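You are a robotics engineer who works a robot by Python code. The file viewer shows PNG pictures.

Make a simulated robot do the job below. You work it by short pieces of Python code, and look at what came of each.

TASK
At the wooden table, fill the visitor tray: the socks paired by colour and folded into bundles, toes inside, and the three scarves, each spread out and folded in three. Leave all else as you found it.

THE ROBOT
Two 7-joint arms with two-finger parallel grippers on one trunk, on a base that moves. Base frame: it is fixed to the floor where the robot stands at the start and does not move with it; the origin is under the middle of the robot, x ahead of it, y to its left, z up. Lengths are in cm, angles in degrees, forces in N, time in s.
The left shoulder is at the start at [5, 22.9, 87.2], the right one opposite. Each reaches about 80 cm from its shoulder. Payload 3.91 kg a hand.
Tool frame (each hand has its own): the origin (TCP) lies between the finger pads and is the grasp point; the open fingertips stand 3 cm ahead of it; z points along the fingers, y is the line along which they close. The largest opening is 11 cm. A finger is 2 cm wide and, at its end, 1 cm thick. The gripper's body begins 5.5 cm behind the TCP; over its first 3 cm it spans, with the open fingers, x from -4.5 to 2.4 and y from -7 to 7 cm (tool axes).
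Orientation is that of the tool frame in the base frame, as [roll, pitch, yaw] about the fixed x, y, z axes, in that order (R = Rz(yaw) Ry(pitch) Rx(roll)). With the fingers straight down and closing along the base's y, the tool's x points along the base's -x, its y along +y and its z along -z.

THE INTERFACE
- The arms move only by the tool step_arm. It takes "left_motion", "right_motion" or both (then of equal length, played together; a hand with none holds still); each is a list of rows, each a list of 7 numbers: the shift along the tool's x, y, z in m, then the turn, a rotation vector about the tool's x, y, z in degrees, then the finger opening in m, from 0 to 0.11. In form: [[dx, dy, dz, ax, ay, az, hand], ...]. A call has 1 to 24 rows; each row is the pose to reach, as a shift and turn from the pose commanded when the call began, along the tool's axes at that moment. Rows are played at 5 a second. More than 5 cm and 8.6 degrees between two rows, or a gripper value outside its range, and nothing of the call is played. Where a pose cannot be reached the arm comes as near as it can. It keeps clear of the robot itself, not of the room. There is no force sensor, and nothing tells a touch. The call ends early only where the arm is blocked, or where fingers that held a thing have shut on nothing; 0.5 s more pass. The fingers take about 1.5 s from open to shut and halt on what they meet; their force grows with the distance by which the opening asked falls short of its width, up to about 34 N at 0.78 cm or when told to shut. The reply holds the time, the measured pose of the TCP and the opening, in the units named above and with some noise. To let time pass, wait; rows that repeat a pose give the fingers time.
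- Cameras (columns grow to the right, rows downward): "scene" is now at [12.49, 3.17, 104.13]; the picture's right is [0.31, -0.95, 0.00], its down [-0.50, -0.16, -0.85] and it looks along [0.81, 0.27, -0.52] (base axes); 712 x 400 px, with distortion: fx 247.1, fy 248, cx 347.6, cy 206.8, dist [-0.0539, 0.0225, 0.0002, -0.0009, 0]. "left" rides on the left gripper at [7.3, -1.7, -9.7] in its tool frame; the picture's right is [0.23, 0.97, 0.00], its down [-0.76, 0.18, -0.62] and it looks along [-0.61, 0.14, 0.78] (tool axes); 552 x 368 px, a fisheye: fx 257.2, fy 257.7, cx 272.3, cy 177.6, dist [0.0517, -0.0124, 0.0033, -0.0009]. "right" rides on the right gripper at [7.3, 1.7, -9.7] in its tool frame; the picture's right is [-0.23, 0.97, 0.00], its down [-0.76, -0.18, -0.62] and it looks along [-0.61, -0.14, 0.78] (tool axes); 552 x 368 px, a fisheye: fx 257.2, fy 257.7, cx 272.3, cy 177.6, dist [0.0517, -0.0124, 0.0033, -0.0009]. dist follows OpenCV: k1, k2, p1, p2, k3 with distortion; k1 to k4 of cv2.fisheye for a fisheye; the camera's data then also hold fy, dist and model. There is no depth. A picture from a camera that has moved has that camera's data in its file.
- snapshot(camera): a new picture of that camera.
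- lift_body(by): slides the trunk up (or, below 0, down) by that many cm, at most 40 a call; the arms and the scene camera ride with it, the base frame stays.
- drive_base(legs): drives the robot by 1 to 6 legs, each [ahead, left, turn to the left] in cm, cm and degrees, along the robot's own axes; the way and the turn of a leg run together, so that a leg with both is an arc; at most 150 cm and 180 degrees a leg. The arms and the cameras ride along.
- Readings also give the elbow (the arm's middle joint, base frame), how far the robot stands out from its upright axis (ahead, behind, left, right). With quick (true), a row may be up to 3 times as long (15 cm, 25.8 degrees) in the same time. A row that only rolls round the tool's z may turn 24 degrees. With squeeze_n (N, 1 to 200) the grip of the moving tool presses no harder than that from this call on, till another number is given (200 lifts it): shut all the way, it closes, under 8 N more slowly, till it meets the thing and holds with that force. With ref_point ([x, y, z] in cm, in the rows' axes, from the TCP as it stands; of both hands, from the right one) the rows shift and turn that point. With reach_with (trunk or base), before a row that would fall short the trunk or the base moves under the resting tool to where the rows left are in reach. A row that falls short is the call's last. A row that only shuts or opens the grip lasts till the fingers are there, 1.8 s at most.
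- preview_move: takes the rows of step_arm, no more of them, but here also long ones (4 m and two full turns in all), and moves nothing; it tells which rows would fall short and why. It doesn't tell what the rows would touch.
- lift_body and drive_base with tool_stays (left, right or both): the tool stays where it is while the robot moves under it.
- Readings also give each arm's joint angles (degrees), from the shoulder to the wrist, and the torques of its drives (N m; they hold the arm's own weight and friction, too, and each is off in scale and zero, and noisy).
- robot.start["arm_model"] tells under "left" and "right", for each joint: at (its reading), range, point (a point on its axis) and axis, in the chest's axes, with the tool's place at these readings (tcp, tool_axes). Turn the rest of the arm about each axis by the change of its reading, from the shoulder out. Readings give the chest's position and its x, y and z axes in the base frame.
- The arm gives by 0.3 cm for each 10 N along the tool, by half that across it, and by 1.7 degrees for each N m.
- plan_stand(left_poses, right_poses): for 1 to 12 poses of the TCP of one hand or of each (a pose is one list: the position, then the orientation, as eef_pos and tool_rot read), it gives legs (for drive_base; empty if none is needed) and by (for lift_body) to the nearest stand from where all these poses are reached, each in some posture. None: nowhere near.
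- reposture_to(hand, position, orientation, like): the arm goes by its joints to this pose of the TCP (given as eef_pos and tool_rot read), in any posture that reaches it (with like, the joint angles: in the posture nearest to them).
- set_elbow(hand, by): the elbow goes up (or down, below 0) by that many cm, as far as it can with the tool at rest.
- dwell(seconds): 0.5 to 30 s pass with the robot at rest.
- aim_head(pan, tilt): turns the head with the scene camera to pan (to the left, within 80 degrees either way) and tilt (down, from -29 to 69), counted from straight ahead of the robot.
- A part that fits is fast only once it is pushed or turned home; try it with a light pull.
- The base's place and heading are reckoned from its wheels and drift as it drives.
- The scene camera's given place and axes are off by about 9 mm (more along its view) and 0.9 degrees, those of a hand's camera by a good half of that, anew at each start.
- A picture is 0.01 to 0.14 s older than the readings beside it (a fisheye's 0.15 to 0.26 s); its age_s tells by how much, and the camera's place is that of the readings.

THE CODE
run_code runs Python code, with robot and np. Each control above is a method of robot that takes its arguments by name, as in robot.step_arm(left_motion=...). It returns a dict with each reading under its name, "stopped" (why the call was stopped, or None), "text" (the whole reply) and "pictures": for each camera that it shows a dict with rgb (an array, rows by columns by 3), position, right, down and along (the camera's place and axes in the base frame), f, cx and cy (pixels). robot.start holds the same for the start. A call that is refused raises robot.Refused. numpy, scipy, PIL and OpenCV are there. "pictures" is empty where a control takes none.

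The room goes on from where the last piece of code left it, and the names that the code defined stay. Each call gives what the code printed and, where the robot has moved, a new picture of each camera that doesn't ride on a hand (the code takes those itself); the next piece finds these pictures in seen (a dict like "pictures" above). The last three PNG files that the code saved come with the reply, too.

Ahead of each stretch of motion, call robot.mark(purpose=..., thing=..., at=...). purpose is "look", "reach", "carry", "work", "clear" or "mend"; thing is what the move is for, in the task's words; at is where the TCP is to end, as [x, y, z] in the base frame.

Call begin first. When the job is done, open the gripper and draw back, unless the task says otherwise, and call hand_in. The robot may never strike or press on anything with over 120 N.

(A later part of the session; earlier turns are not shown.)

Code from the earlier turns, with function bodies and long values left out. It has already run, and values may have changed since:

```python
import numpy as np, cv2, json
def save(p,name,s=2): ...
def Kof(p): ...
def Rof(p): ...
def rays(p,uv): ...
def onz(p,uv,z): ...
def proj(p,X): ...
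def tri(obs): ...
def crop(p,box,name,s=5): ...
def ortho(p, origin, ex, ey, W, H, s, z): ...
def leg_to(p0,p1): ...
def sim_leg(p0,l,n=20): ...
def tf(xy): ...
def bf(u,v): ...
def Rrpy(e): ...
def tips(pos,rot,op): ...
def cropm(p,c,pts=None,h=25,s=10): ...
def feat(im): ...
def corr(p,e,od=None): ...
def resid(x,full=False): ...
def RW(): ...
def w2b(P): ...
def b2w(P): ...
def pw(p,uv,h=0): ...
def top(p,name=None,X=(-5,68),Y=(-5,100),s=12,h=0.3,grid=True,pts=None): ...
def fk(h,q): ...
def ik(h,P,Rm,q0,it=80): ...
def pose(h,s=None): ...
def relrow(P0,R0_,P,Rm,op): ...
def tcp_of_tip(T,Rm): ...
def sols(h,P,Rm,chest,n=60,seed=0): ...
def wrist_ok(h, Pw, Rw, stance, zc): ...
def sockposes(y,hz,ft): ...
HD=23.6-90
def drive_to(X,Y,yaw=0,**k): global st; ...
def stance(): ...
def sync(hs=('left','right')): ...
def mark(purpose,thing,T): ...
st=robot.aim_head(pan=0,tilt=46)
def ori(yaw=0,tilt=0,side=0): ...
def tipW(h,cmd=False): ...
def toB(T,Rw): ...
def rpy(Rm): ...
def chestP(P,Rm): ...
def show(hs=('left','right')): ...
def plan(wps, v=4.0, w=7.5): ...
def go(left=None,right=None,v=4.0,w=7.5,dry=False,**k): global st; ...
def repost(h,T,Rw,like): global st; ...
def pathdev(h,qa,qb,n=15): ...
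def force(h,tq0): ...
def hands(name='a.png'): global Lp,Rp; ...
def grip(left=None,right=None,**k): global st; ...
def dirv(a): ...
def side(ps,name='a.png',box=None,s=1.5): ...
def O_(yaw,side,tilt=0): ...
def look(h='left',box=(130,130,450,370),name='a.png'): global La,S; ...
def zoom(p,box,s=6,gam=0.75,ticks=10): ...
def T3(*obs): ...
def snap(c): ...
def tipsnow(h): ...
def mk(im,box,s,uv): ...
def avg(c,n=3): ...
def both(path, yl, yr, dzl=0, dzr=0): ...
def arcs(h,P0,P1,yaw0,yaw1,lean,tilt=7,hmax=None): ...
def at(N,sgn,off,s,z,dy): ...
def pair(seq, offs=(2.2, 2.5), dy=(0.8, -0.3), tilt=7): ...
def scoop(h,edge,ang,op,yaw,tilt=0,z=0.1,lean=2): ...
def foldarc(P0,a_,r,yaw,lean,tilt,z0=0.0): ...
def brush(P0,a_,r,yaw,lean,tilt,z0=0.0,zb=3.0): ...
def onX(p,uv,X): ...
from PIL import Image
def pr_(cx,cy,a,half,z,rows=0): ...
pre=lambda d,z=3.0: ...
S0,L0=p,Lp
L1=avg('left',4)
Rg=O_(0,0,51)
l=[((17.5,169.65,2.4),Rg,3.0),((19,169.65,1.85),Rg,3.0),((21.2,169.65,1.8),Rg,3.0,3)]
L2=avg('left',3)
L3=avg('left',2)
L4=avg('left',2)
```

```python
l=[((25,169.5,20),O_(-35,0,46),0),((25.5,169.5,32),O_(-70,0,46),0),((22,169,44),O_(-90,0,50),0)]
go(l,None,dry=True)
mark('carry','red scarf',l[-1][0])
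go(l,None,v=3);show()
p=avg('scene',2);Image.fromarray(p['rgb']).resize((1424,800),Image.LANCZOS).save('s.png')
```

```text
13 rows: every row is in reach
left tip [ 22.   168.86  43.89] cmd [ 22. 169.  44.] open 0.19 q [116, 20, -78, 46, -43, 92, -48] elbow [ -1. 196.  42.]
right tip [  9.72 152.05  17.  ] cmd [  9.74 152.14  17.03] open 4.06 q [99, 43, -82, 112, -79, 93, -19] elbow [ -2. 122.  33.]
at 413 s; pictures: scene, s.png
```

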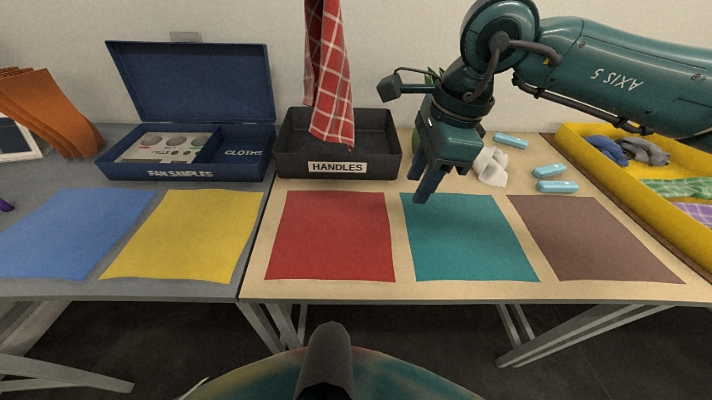

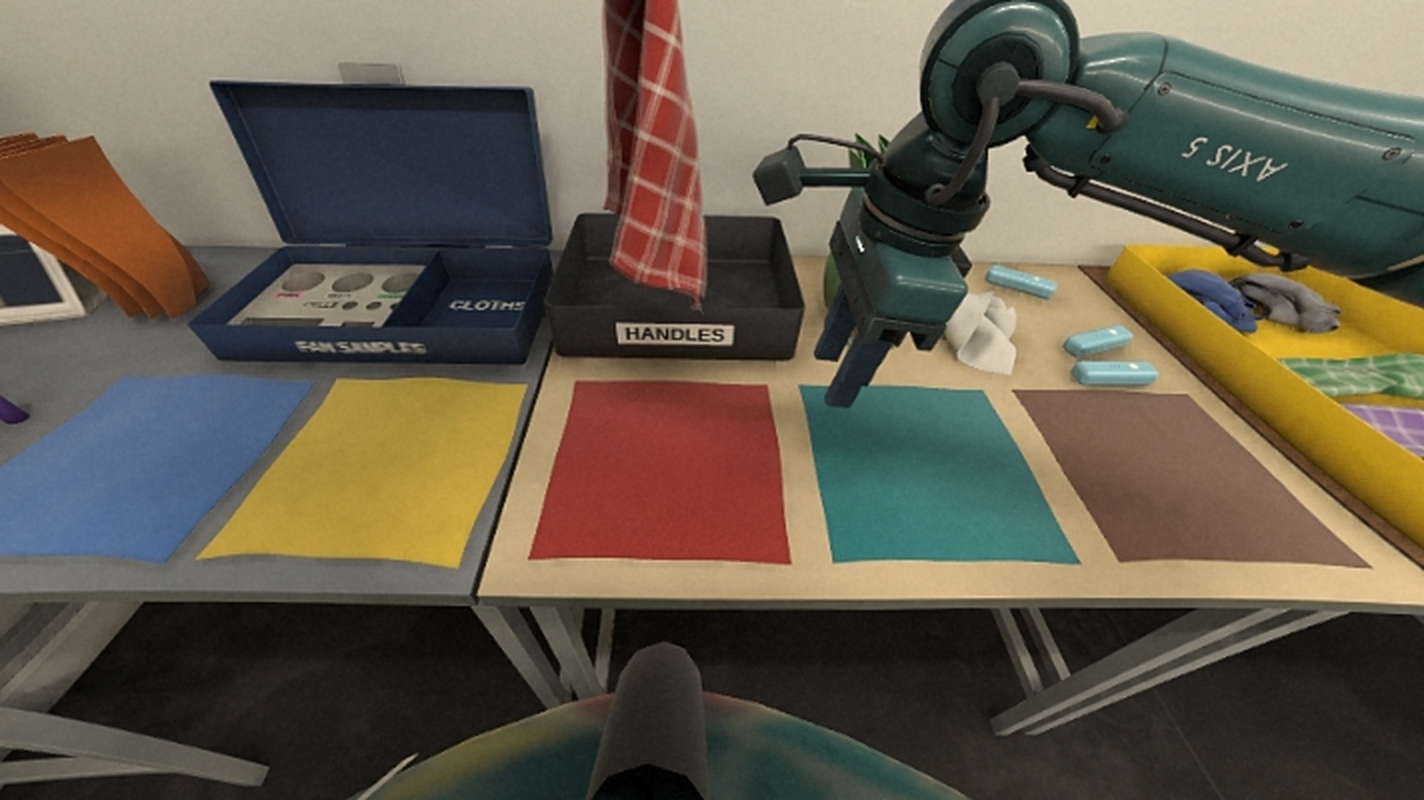

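```python
mark('carry','red scarf',(30,37,44))
p0=st['robot x, y, heading'];p1=(*w2b([-32.5,55,0])[:2],HD+0.0);p2=(*w2b([-24,33,0])[:2],HD)
st=robot.drive_base(legs=[leg_to(p0,p1),leg_to(p1,p2)]);sync();print(st['stopped'],stance());show()
p=avg('scene',2);top(p,'t.png',X=(-6,68),Y=(-8,100),s=11);Image.fromarray(p['rgb']).resize((1424,800),Image.LANCZOS).save('s.png')
```

```text
None [-22.63  35.41   0.6   28.41]
left tip [31.31 39.8  43.86] cmd [31.31 39.8  43.86] open 0.19 q [116, 20, -78, 47, -43, 92, -48] elbow [ 8. 67. 42.]
right tip [18.84 23.08 17.  ] cmd [18.84 23.08 17.  ] open 4.06 q [99, 43, -82, 112, -79, 93, -19] elbow [ 6. -7. 33.]
at 425 s; pictures: scene, t.png, s.png
```

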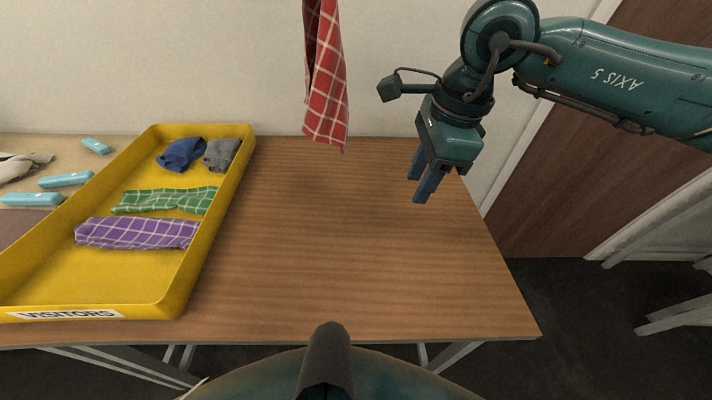

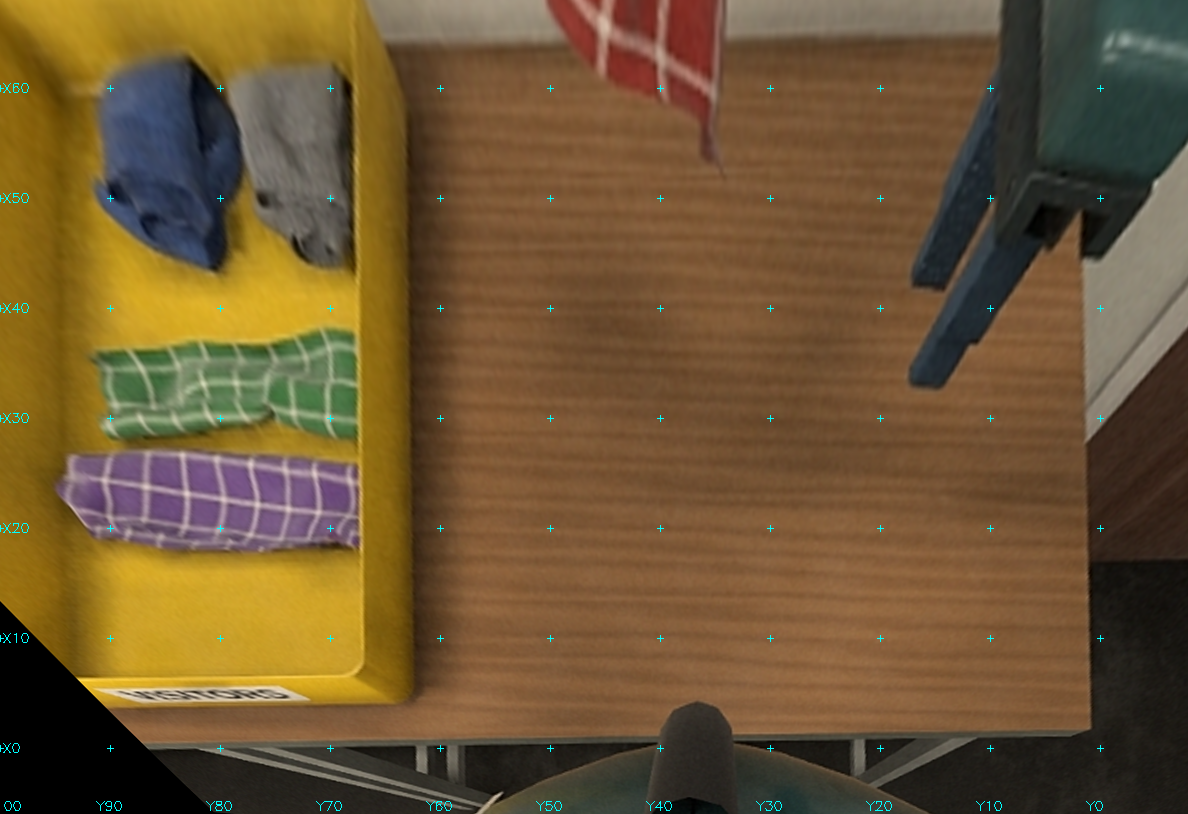

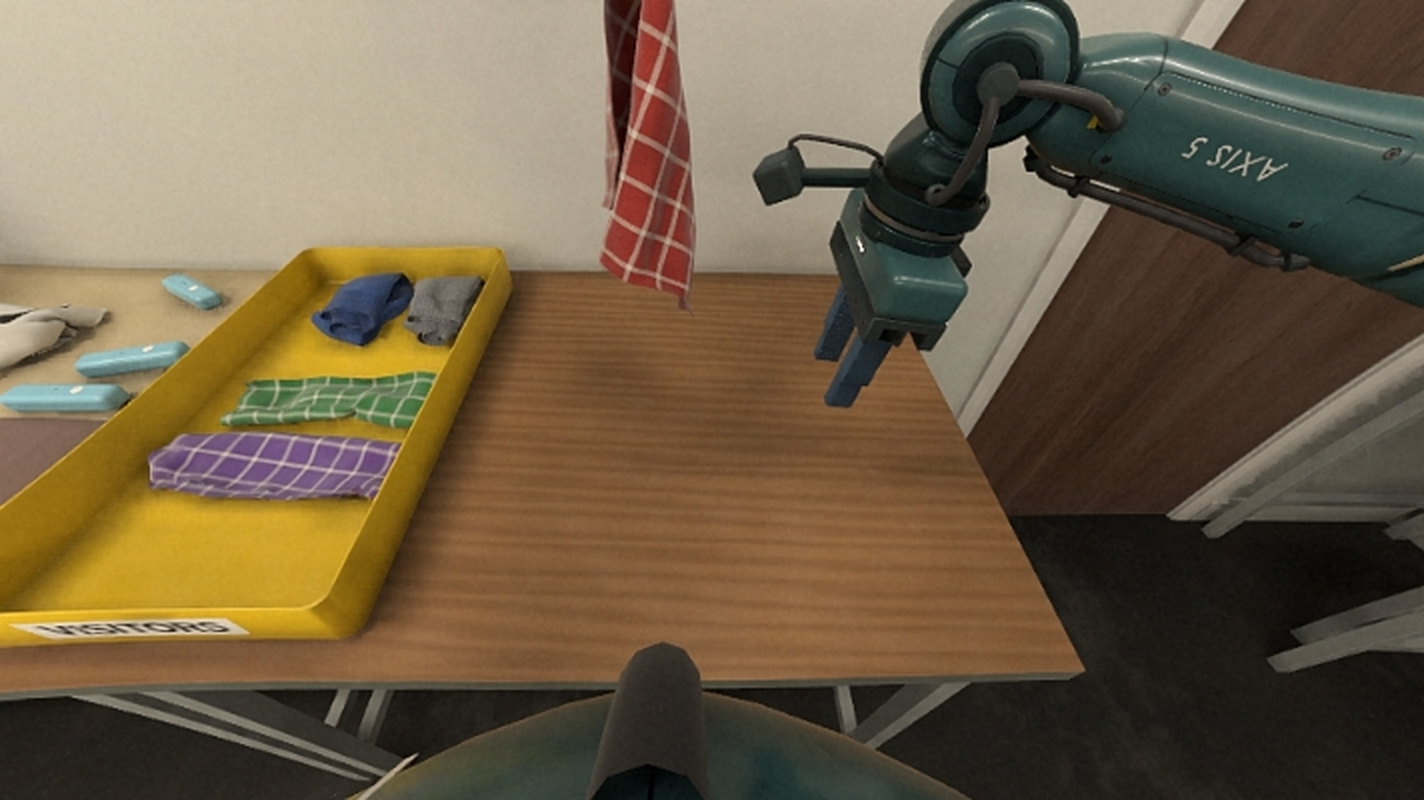

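```python
S0=avg('scene',4);L0=avg('left',3);R0=avg('right',3)
Image.fromarray(zoom(S0,(280,0,380,165),7)).save('s.png');side([L0,R0])
```

```text
at 428 s; pictures: s.png, a.png
```

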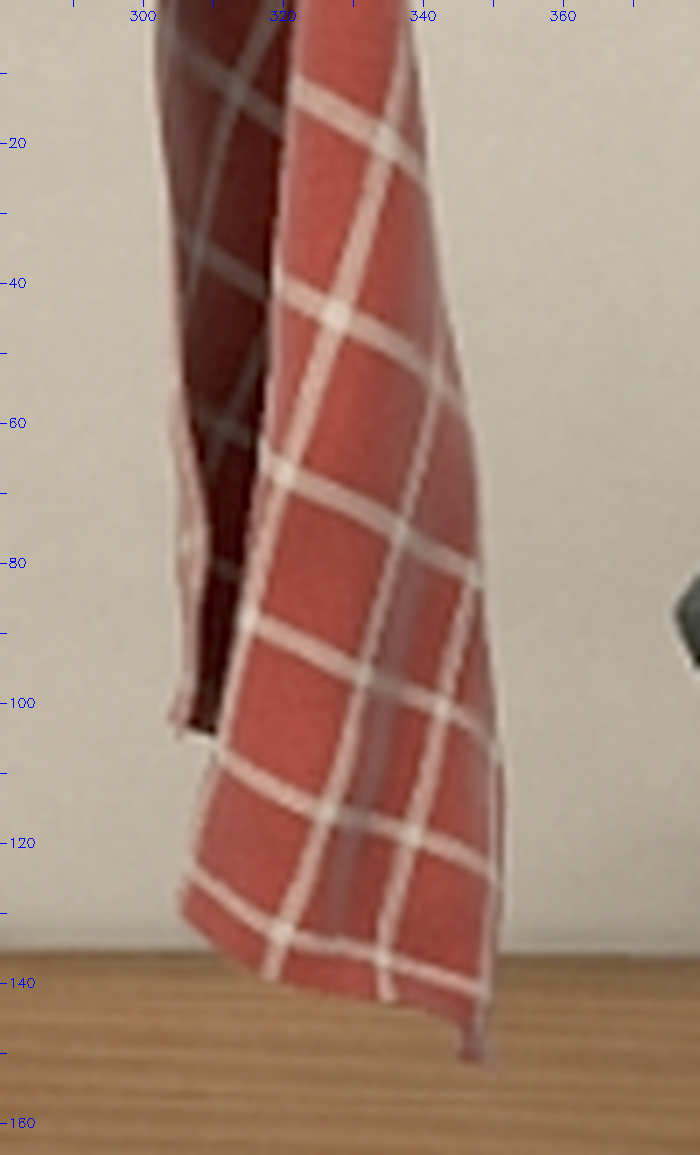

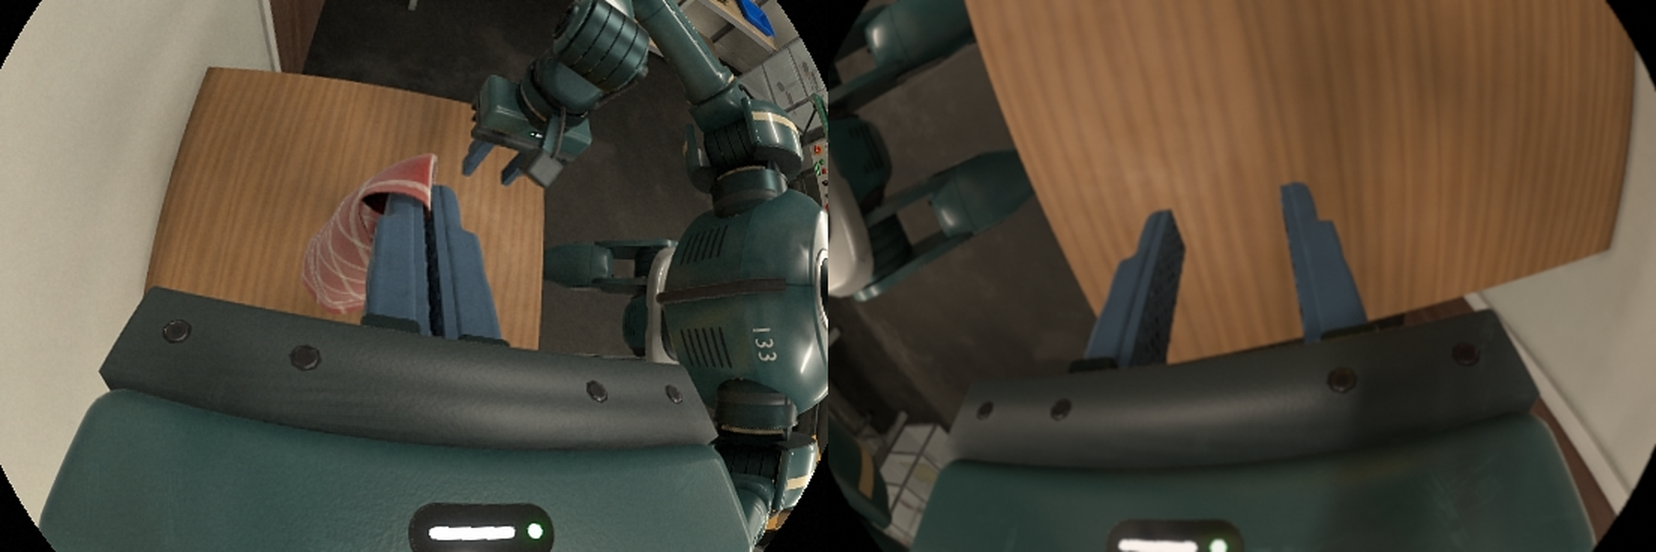

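```python
l=[((27,40.5,42),O_(-45,0,32),0),((23,41,40),O_(0,0,15),0)]
r=[((19,25,18),O_(90,0,30),3.5),((20,29,18.5),O_(90,0,52),3.0)]
go(l,r,dry=True)
mark('reach','red scarf',(20,29,18.5))
go(l,r,v=3,w=6.5);show()
import time
time.sleep(1.5)
S0=avg('scene',3);L0=avg('left',2);R0=avg('right',2)
Image.fromarray(zoom(S0,(250,0,420,220),5)).save('s.png');side([L0,R0])
```

```text
14 rows: every row is in reach
left tip [23.   40.91 39.99] cmd [23. 41. 40.] open 0.19 q [143, 15, -105, 74, -54, 96, 56] elbow [ 1. 65. 52.]
right tip [20.05 28.94 18.5 ] cmd [20.  29.  18.5] open 3.16 q [78, 54, -68, 111, -62, 61, -38] elbow [  2. -12.  25.]
at 433 s; pictures: scene, s.png, a.png
```

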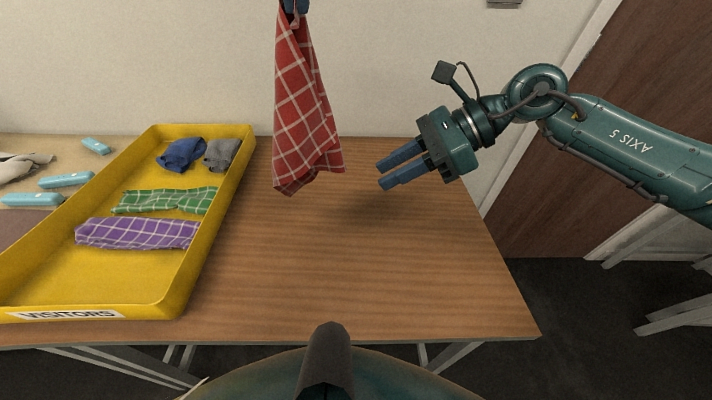

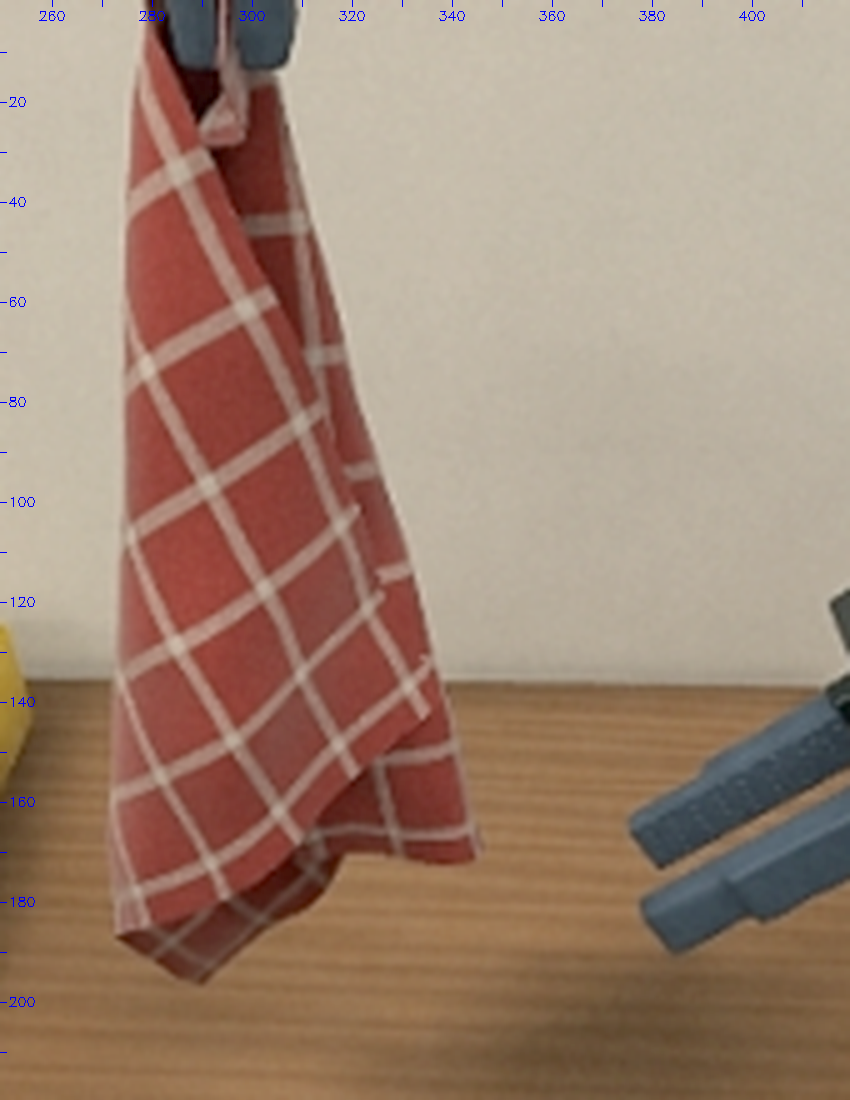

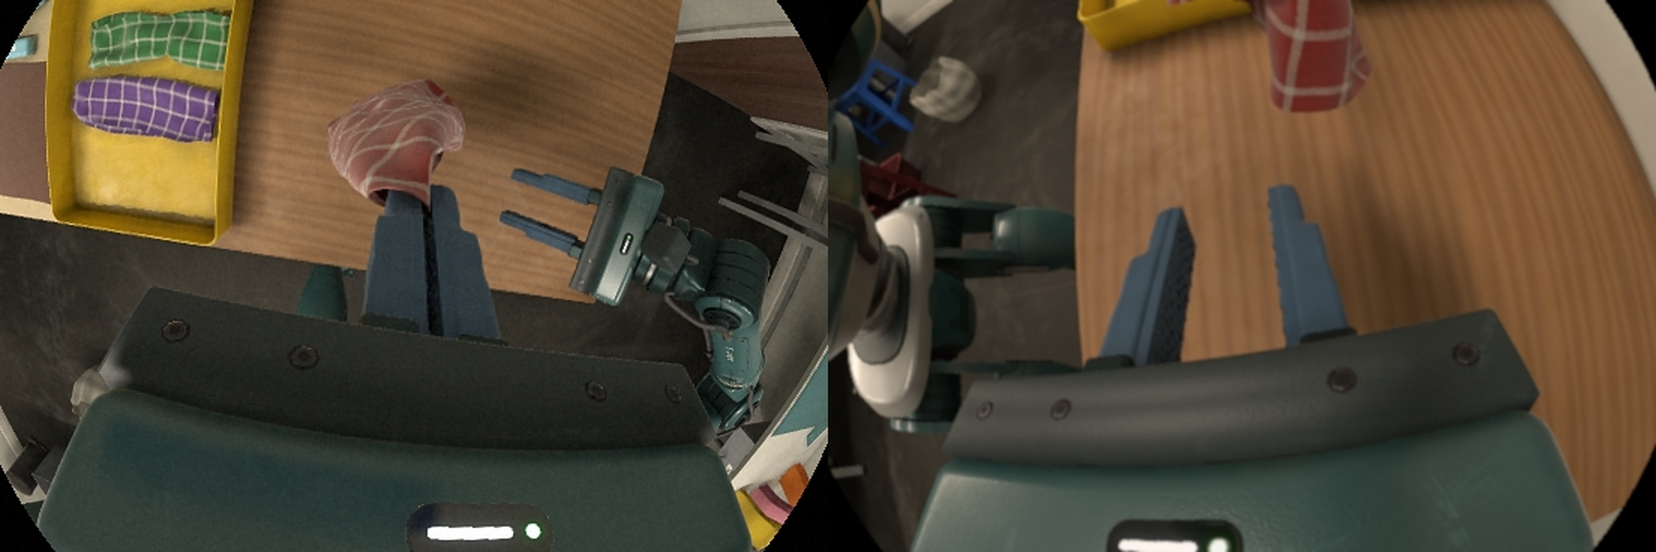

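```python
Image.fromarray(zoom(R0,(240,0,380,90),9)).save('a.png')
for X in (18,20,22,24,26): print(X,np.round(onX(S0,[(337.5,140),(331.5,137),(345,171),(344,167),(341,149.5)],X),1).tolist())
for X in (18,20,22,24,26): print(X,np.round(proj(R0,w2b(onX(S0,[(337.5,140),(344,167),(341,149.5)],X))),0).tolist())
```

```text
18 [[18.0, 35.7, 26.5], [18.0, 36.5, 26.9], [18.0, 34.7, 21.4], [18.0, 34.8, 22.1], [18.0, 35.3, 25.0]]
20 [[20.0, 35.8, 25.3], [20.0, 36.6, 25.7], [20.0, 34.7, 19.8], [20.0, 34.8, 20.6], [20.0, 35.3, 23.7]]
22 [[22.0, 35.9, 24.1], [22.0, 36.7, 24.5], [22.0, 34.6, 18.3], [22.0, 34.8, 19.1], [22.0, 35.3, 22.4]]
24 [[24.0, 35.9, 22.9], [24.0, 36.9, 23.4], [24.0, 34.6, 16.7], [24.0, 34.8, 17.6], [24.0, 35.3, 21.1]]
26 [[26.0, 36.0, 21.7], [26.0, 37.0, 22.2], [26.0, 34.6, 15.2], [26.0, 34.8, 16.1], [26.0, 35.4, 19.8]]
18 [[172.0, -33.0], [206.0, 36.0], [184.0, -6.0]]
20 [[221.0, -29.0], [247.0, 44.0], [231.0, -0.0]]
22 [[266.0, -21.0], [283.0, 52.0], [273.0, 8.0]]
24 [[306.0, -11.0], [315.0, 60.0], [310.0, 17.0]]
26 [[341.0, -1.0], [342.0, 68.0], [342.0, 27.0]]
at 433 s; pictures: a.png
```

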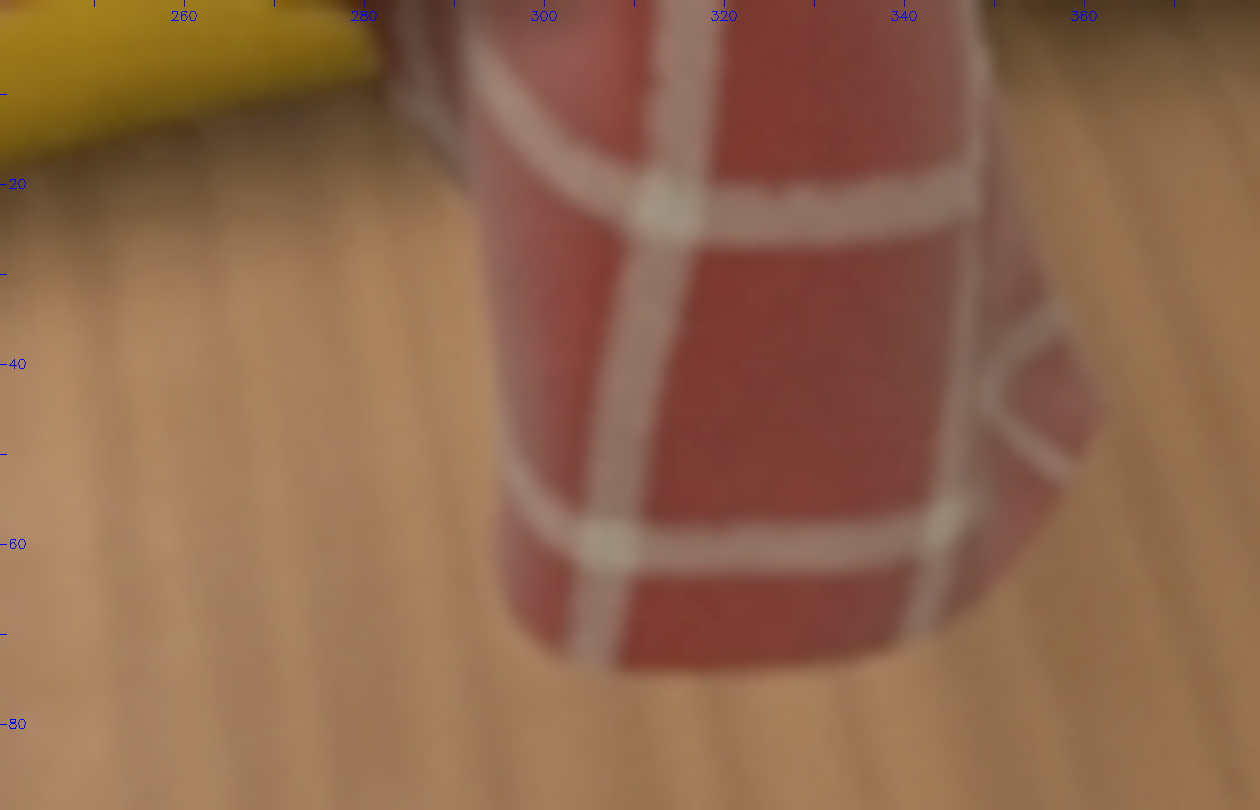

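```python
r=[((21.3,32,25),O_(90,0,54),3.0)]
mark('reach','red scarf',(21.3,36,24))
go(None,r,v=2.5);show()
S1=avg('scene',3);R1=avg('right',3)
Image.fromarray(zoom(S1,(280,90,380,200),9)).save('s.png');Image.fromarray(zoom(R1,(190,0,390,170),6)).save('a.png')
```

```text
left tip [23.   40.87 39.99] cmd [23. 41. 40.] open 0.19 q [143, 15, -105, 74, -54, 96, 55] elbow [ 1. 64. 52.]
right tip [21.28 31.9  25.01] cmd [21.3 32.  25. ] open 3.16 q [86, 47, -67, 106, -59, 64, -33] elbow [ 5. -9. 27.]
at 435 s; pictures: scene, s.png, a.png
```

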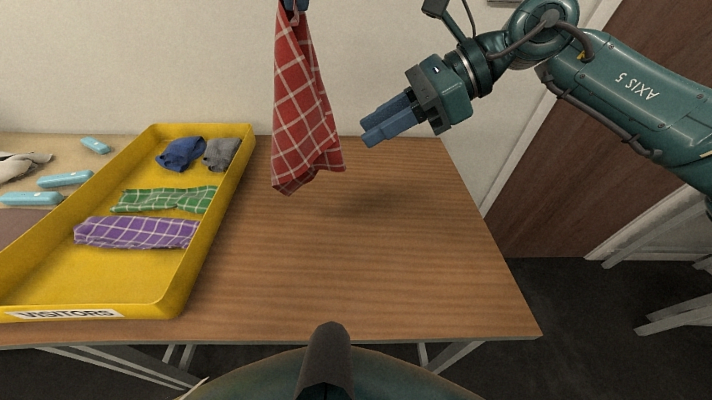

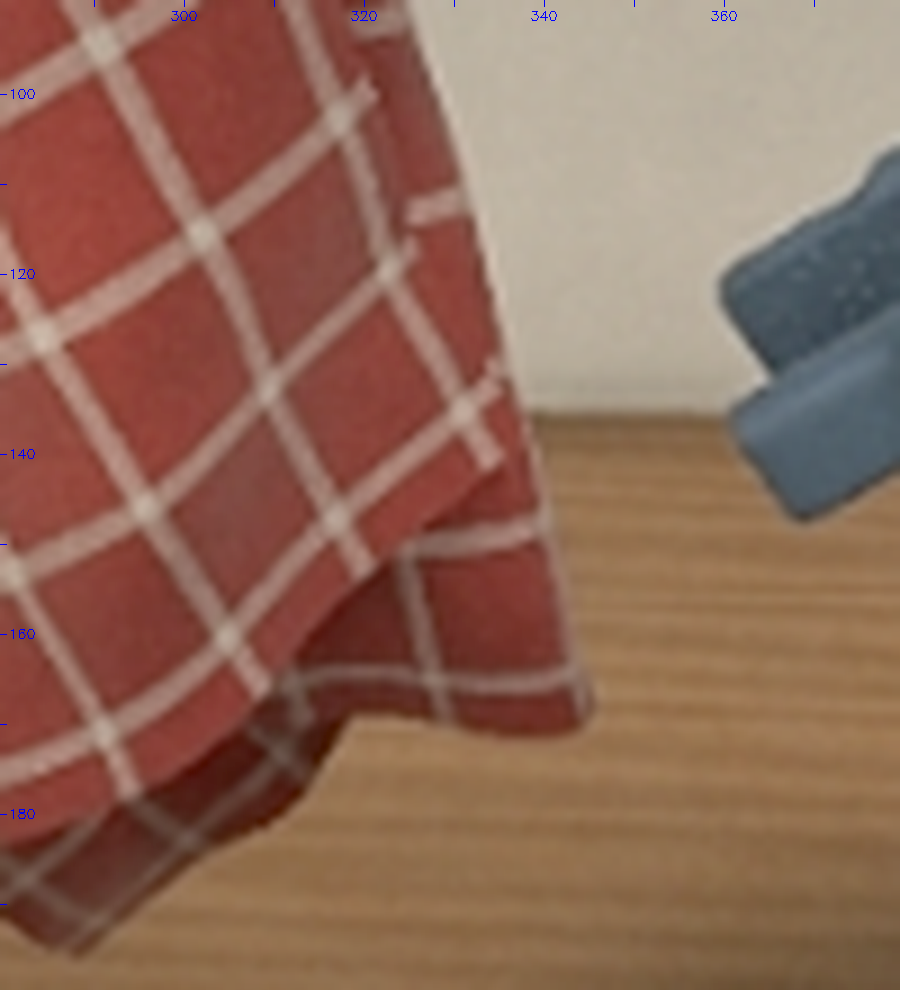

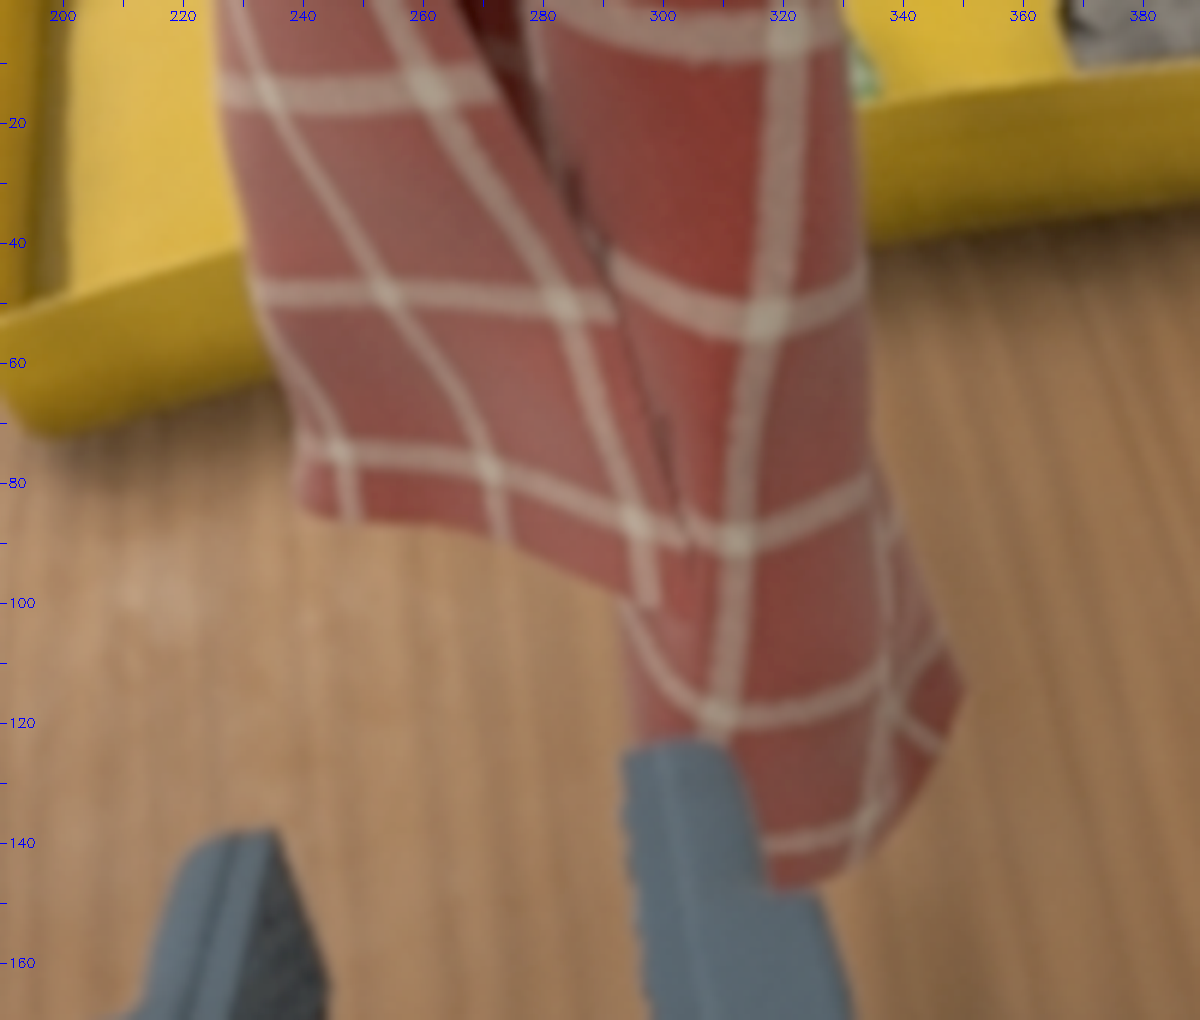

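```python
for n,a,b in [('flap x',(331,135.5),(295.5,87)),('flap x2',(317,147),(271,78)),('flap x3',(304.5,160),(246.5,75.5)),('flap up',(323,119.5),(283,50)),('flap up2',(317.5,103),(261,15)),('lobe',(339.5,148.3),(309,119)),('low',(288,196),(350,115))]:
    print(n,T3((S1,a),(R1,b)))
print('low via R0',T3((S0,(289.5,196)),(R0,(362,45))),T3((R1,(350,115)),(R0,(362,45))),T3((R1,(338,117)),(R0,(349,43))))
L1=avg('left',3);Image.fromarray(zoom(L1,(200,40,330,150),9)).save('a.png')
```

```text
flap x (array([23.64, 36.75, 23.45]), [0.19, 0.19])
flap x2 (array([21.96, 38.83, 22.39]), [0.21, 0.21])
flap x3 (array([19.86, 40.54, 21.4 ]), [0.27, 0.27])
flap up (array([23.33, 37.87, 26.19]), [0.18, 0.18])
flap up2 (array([22.58, 38.45, 28.92]), [0.21, 0.21])
lobe (array([24.2 , 35.42, 20.83]), [0.2, 0.2])
low (array([32.19, 46.65,  1.24]), [1.74, 1.74])
low via R0 (array([33.5 , 48.21,  1.71]), [0.28, 0.28]) (array([28.75, 38.06, 14.52]), [0.06, 0.06]) (array([27.27, 37.43, 15.77]), [0.08, 0.08])
at 435 s; pictures: a.png
```

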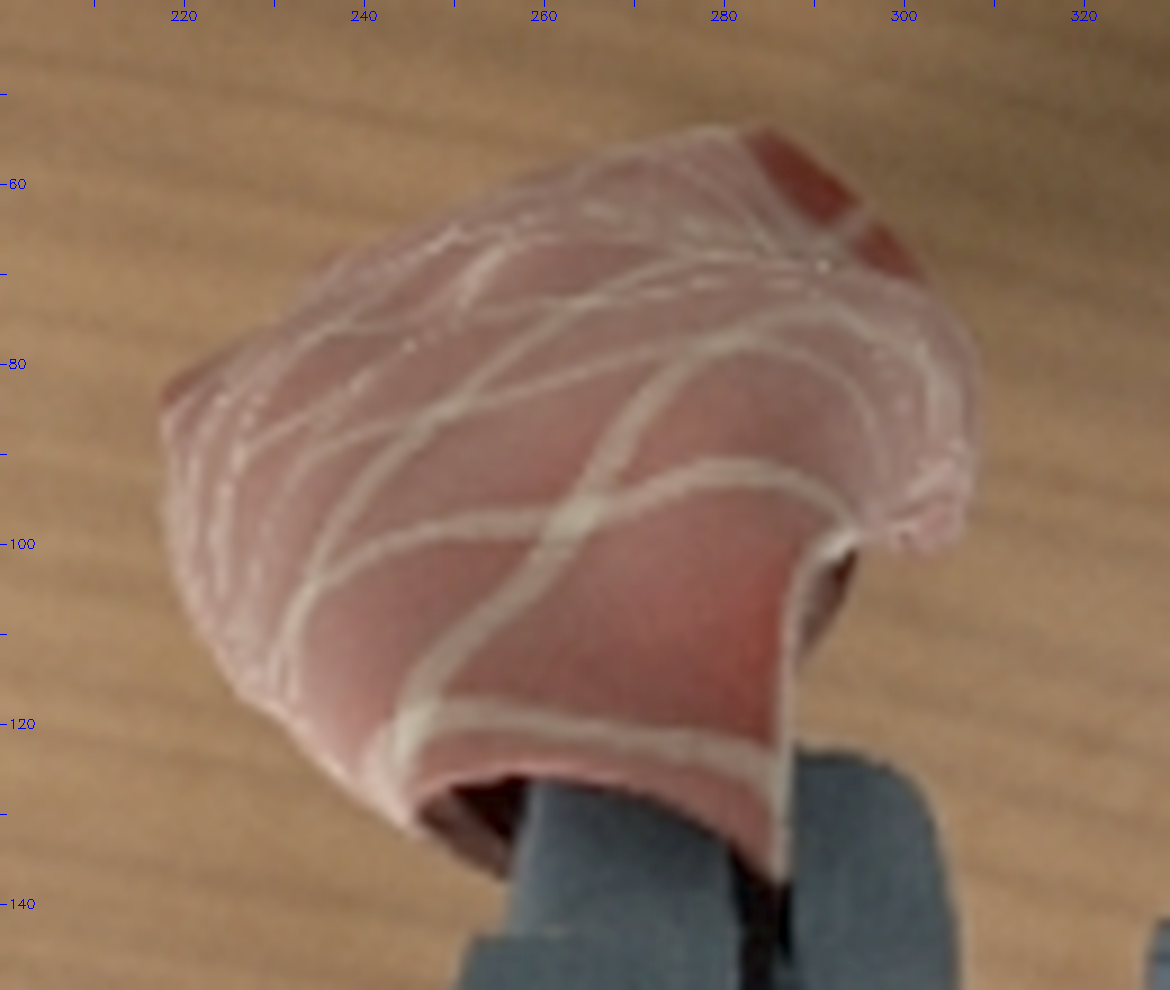

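```python
r=[((21,33.5,31),O_(90,0,64),2.6)]
go(None,r,dry=True)
mark('reach','red scarf',(21,39,31))
go(None,r,v=2.5);show()
S2=avg('scene',3);R2=avg('right',3)
Image.fromarray(zoom(S2,(260,0,380,160),7)).save('s.png');Image.fromarray(zoom(R2,(190,0,390,200),6)).save('a.png')
```

```text
2 rows: every row is in reach
left tip [23.01 40.89 39.98] cmd [23. 41. 40.] open 0.19 q [143, 15, -105, 74, -54, 96, 55] elbow [ 1. 64. 52.]
right tip [21.03 33.42 31.06] cmd [21.  33.5 31. ] open 2.54 q [86, 46, -61, 105, -54, 60, -32] elbow [ 6. -9. 28.]
at 436 s; pictures: scene, s.png, a.png
```

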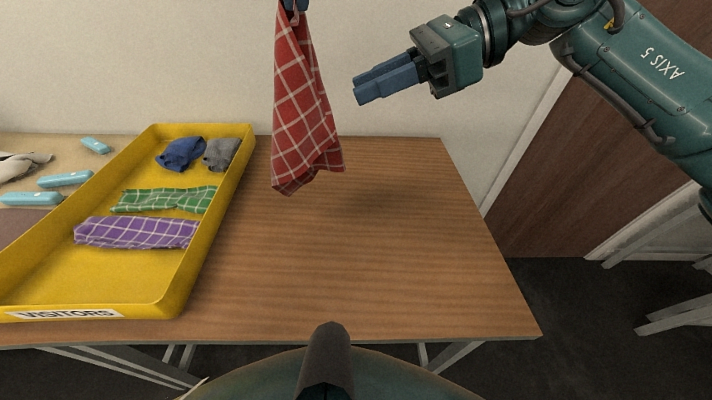

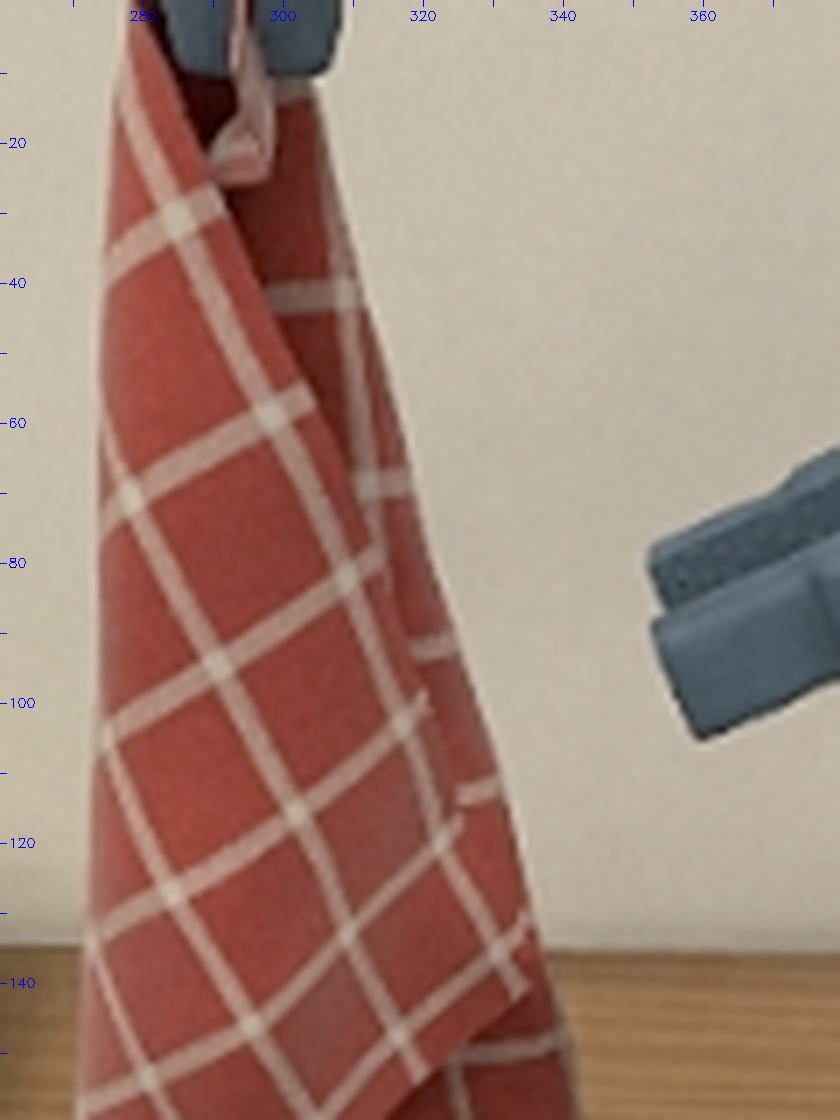

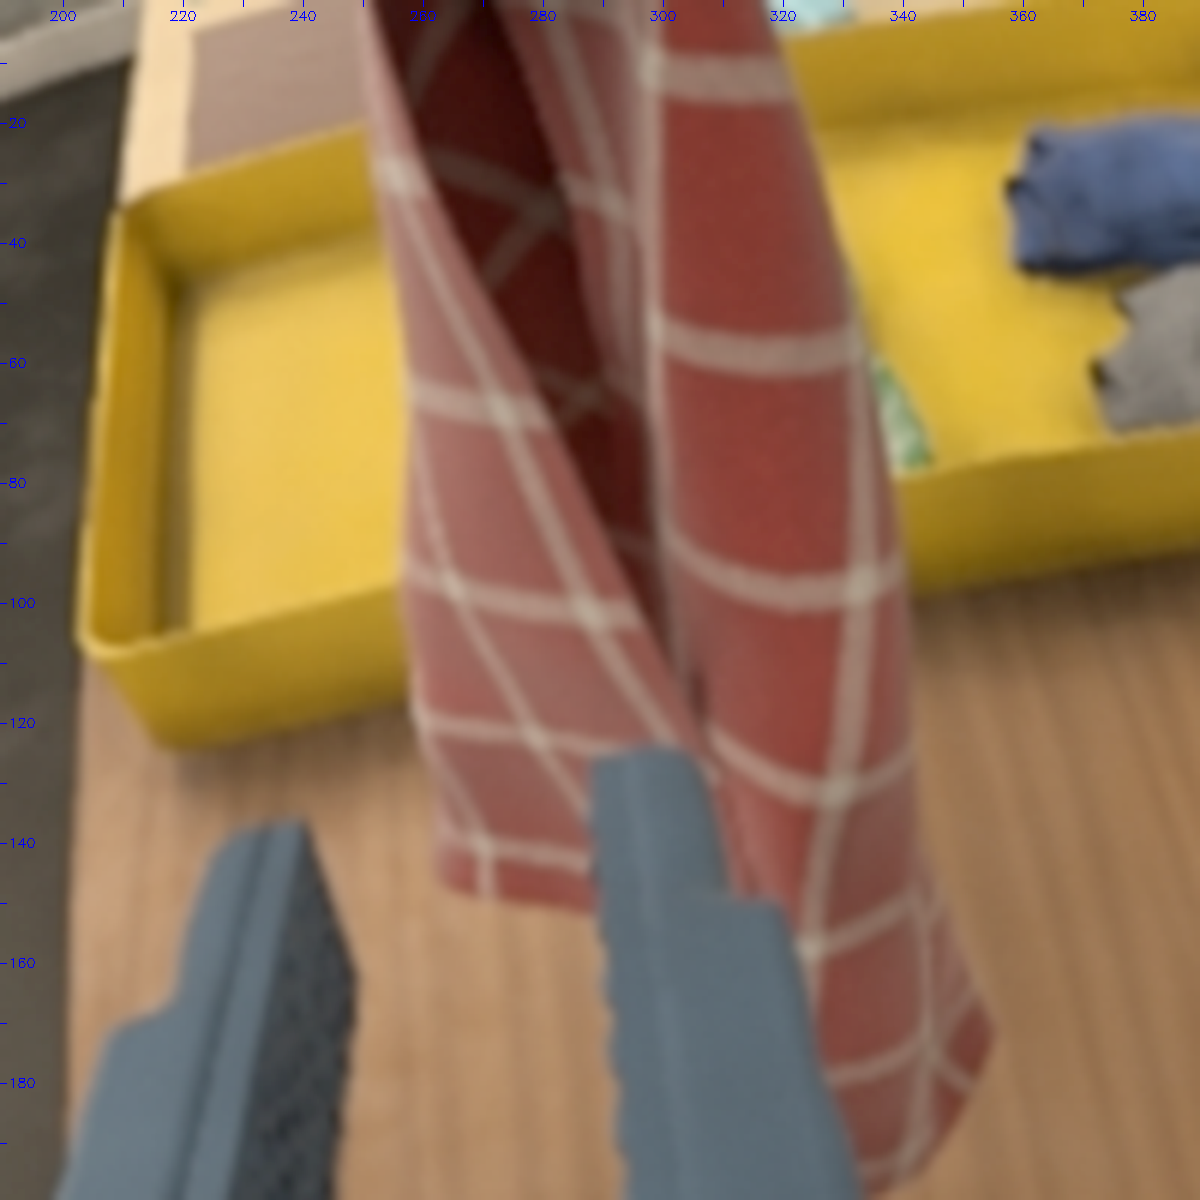

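```python
for n,a,b in [('hem 34',(303.5,56.5),(260,30)),('x34',(298.5,58.5),(256,29)),('hem 31',(314,78.5),(281,69.5)),('x31',(309,82),(273,68)),('hem 28',(320.5,99.5),(296,102.5)),('x28',(317.5,102.5),(287,101)),('lobe line2 a',(309.5,42),(298,12)),('lobe line2 b',(312,68.5),(299,55)),('lobe line2 c',(315,92),(300,88))]:
    print(n,T3((S2,a),(R2,b)))
print(T3((R2,(287,101)),(R1,(261,15))),T3((R2,(324.5,157)),(R1,(312,89.5))))
t,Rw=tipW('right');print(t,np.round(proj(R2,w2b(np.array([t+Rw[:,0]+Rw[:,1]*1.27,t+Rw[:,0]-Rw[:,1]*1.27]))),1))
```

```text
hem 34 (array([21.98, 39.72, 34.73]), [0.21, 0.21])
x34 (array([21.71, 40.29, 34.55]), [0.23, 0.23])
hem 31 (array([22.68, 38.7 , 32.05]), [0.22, 0.22])
x31 (array([22.15, 39.31, 31.79]), [0.21, 0.21])
hem 28 (array([23.2 , 38.06, 29.18]), [0.2, 0.2])
x28 (array([22.56, 38.45, 29.05]), [0.16, 0.16])
lobe line2 a (array([24.39, 39.2 , 35.71]), [0.22, 0.22])
lobe line2 b (array([24.02, 39.  , 32.77]), [0.29, 0.29])
lobe line2 c (array([23.7 , 38.77, 29.93]), [0.26, 0.26])
(array([22.5 , 38.95, 28.27]), [0.01, 0.01]) (array([24.71, 36.22, 23.2 ]), [0.02, 0.02])
[21.03 33.42 31.06] [[285.2 125.7]
 [241.  135. ]]
at 436 s; pictures: none, as the robot has not moved
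```

```python
Rg=O_(90,0,80)
r=[((21.5,37,34.5),Rg,2.4),((21.5,41.6,34.4),Rg,2.4,3)]
go(None,r,dry=True)
go(None,r,v=2);show()
S3=avg('scene',2);R3=avg('right',2)
Image.fromarray(np.hstack([zoom(S3,(260,0,400,200),5),zoom(R3,(190,20,370,220),5)])).save('a.png')
```

```text
6 rows: every row is in reach
left tip [23.02 40.87 39.96] cmd [23. 41. 40.] open 0.19 q [143, 15, -105, 74, -54, 96, 55] elbow [ 1. 65. 52.]
right tip [21.49 41.47 34.36] cmd [21.5 41.6 34.4] open 2.54 q [82, 36, -61, 104, -54, 42, -33] elbow [ 9. -4. 26.]
at 438 s; pictures: scene, a.png
```

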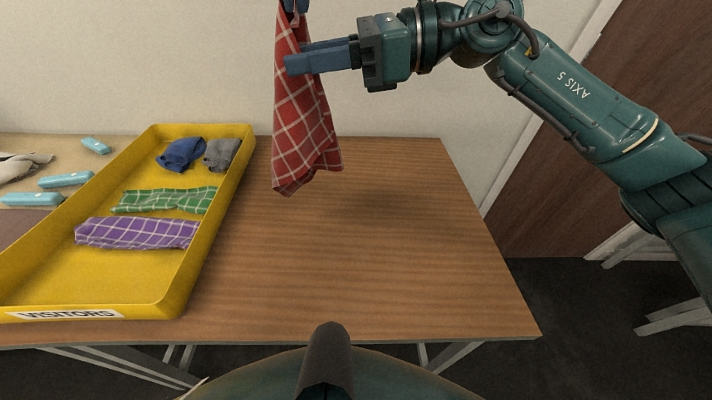

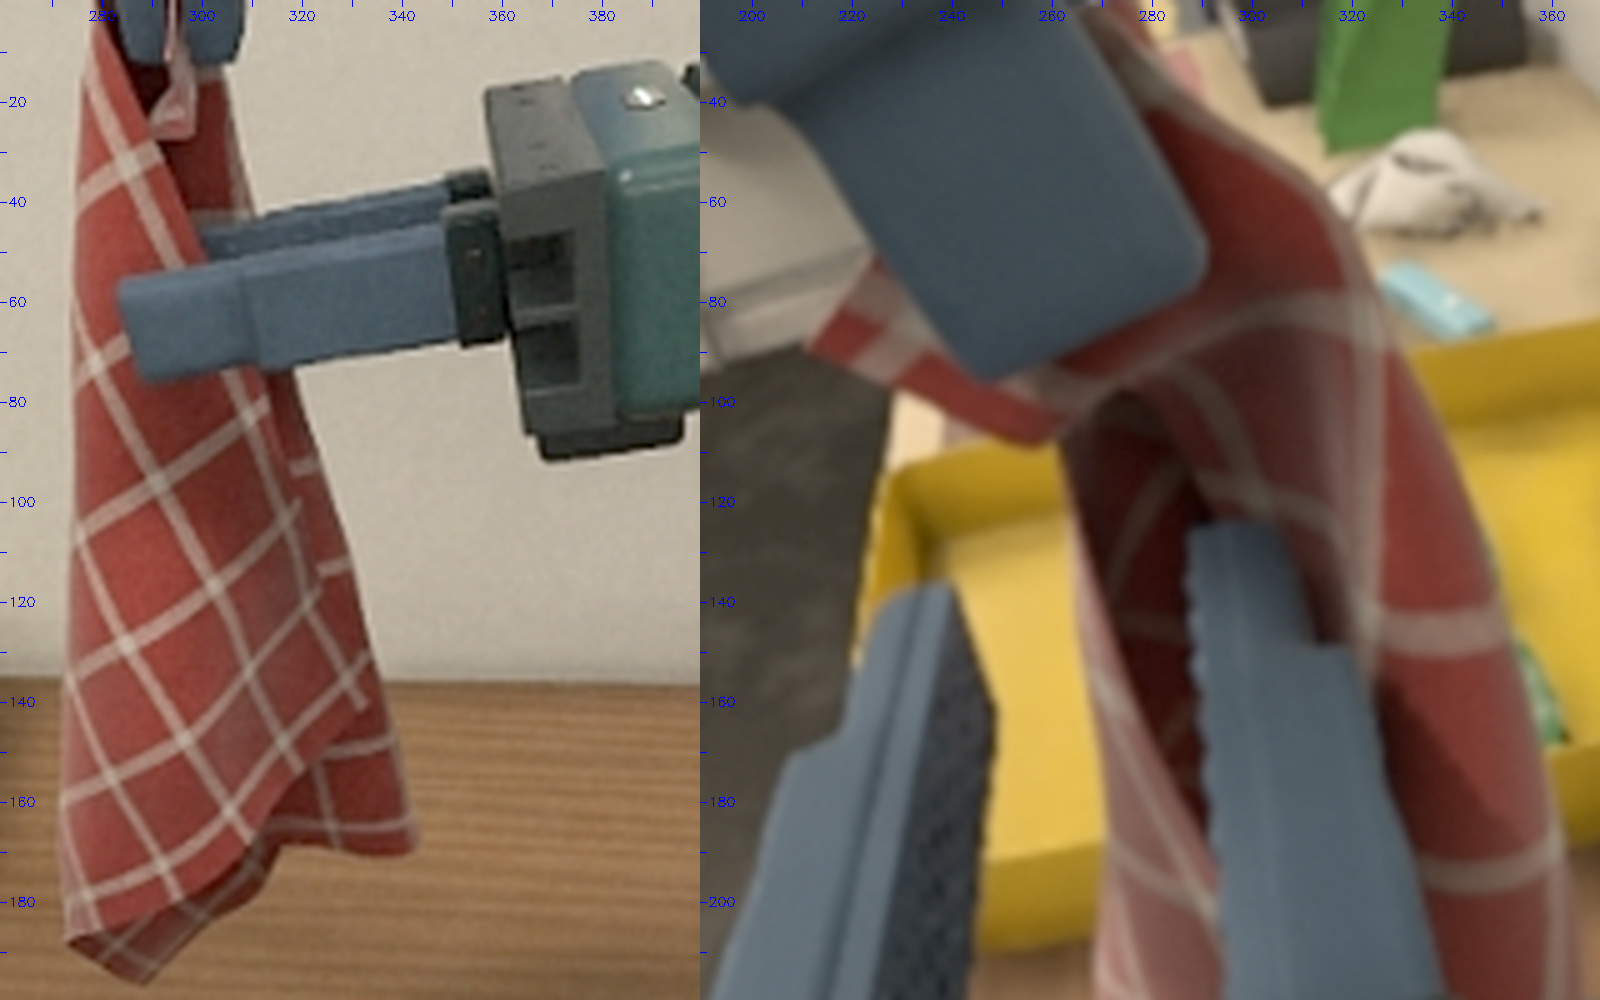

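```python
mark('reach','red scarf',(21.6,38.6,24))
r=[((21.55,41.1,31.5),O_(90,0,78),2.0),((21.6,40.3,28.3),O_(90,0,72),1.8),((21.6,39.2,24.8),O_(90,0,66),1.8)]
go(None,r,v=1.8);show()
S3=avg('scene',2);R3=avg('right',2)
Image.fromarray(np.hstack([zoom(S3,(260,70,380,200),7)[:900],zoom(R3,(200,50,350,200),6)])).save('a.png')
```

```text
left tip [23.02 40.9  39.97] cmd [23. 41. 40.] open 0.19 q [143, 15, -105, 74, -54, 96, 55] elbow [ 1. 65. 52.]
right tip [21.62 39.07 24.75] cmd [21.6 39.2 24.8] open 1.86 q [81, 40, -68, 106, -61, 48, -34] elbow [ 7. -6. 25.]
at 440 s; pictures: scene, a.png
```

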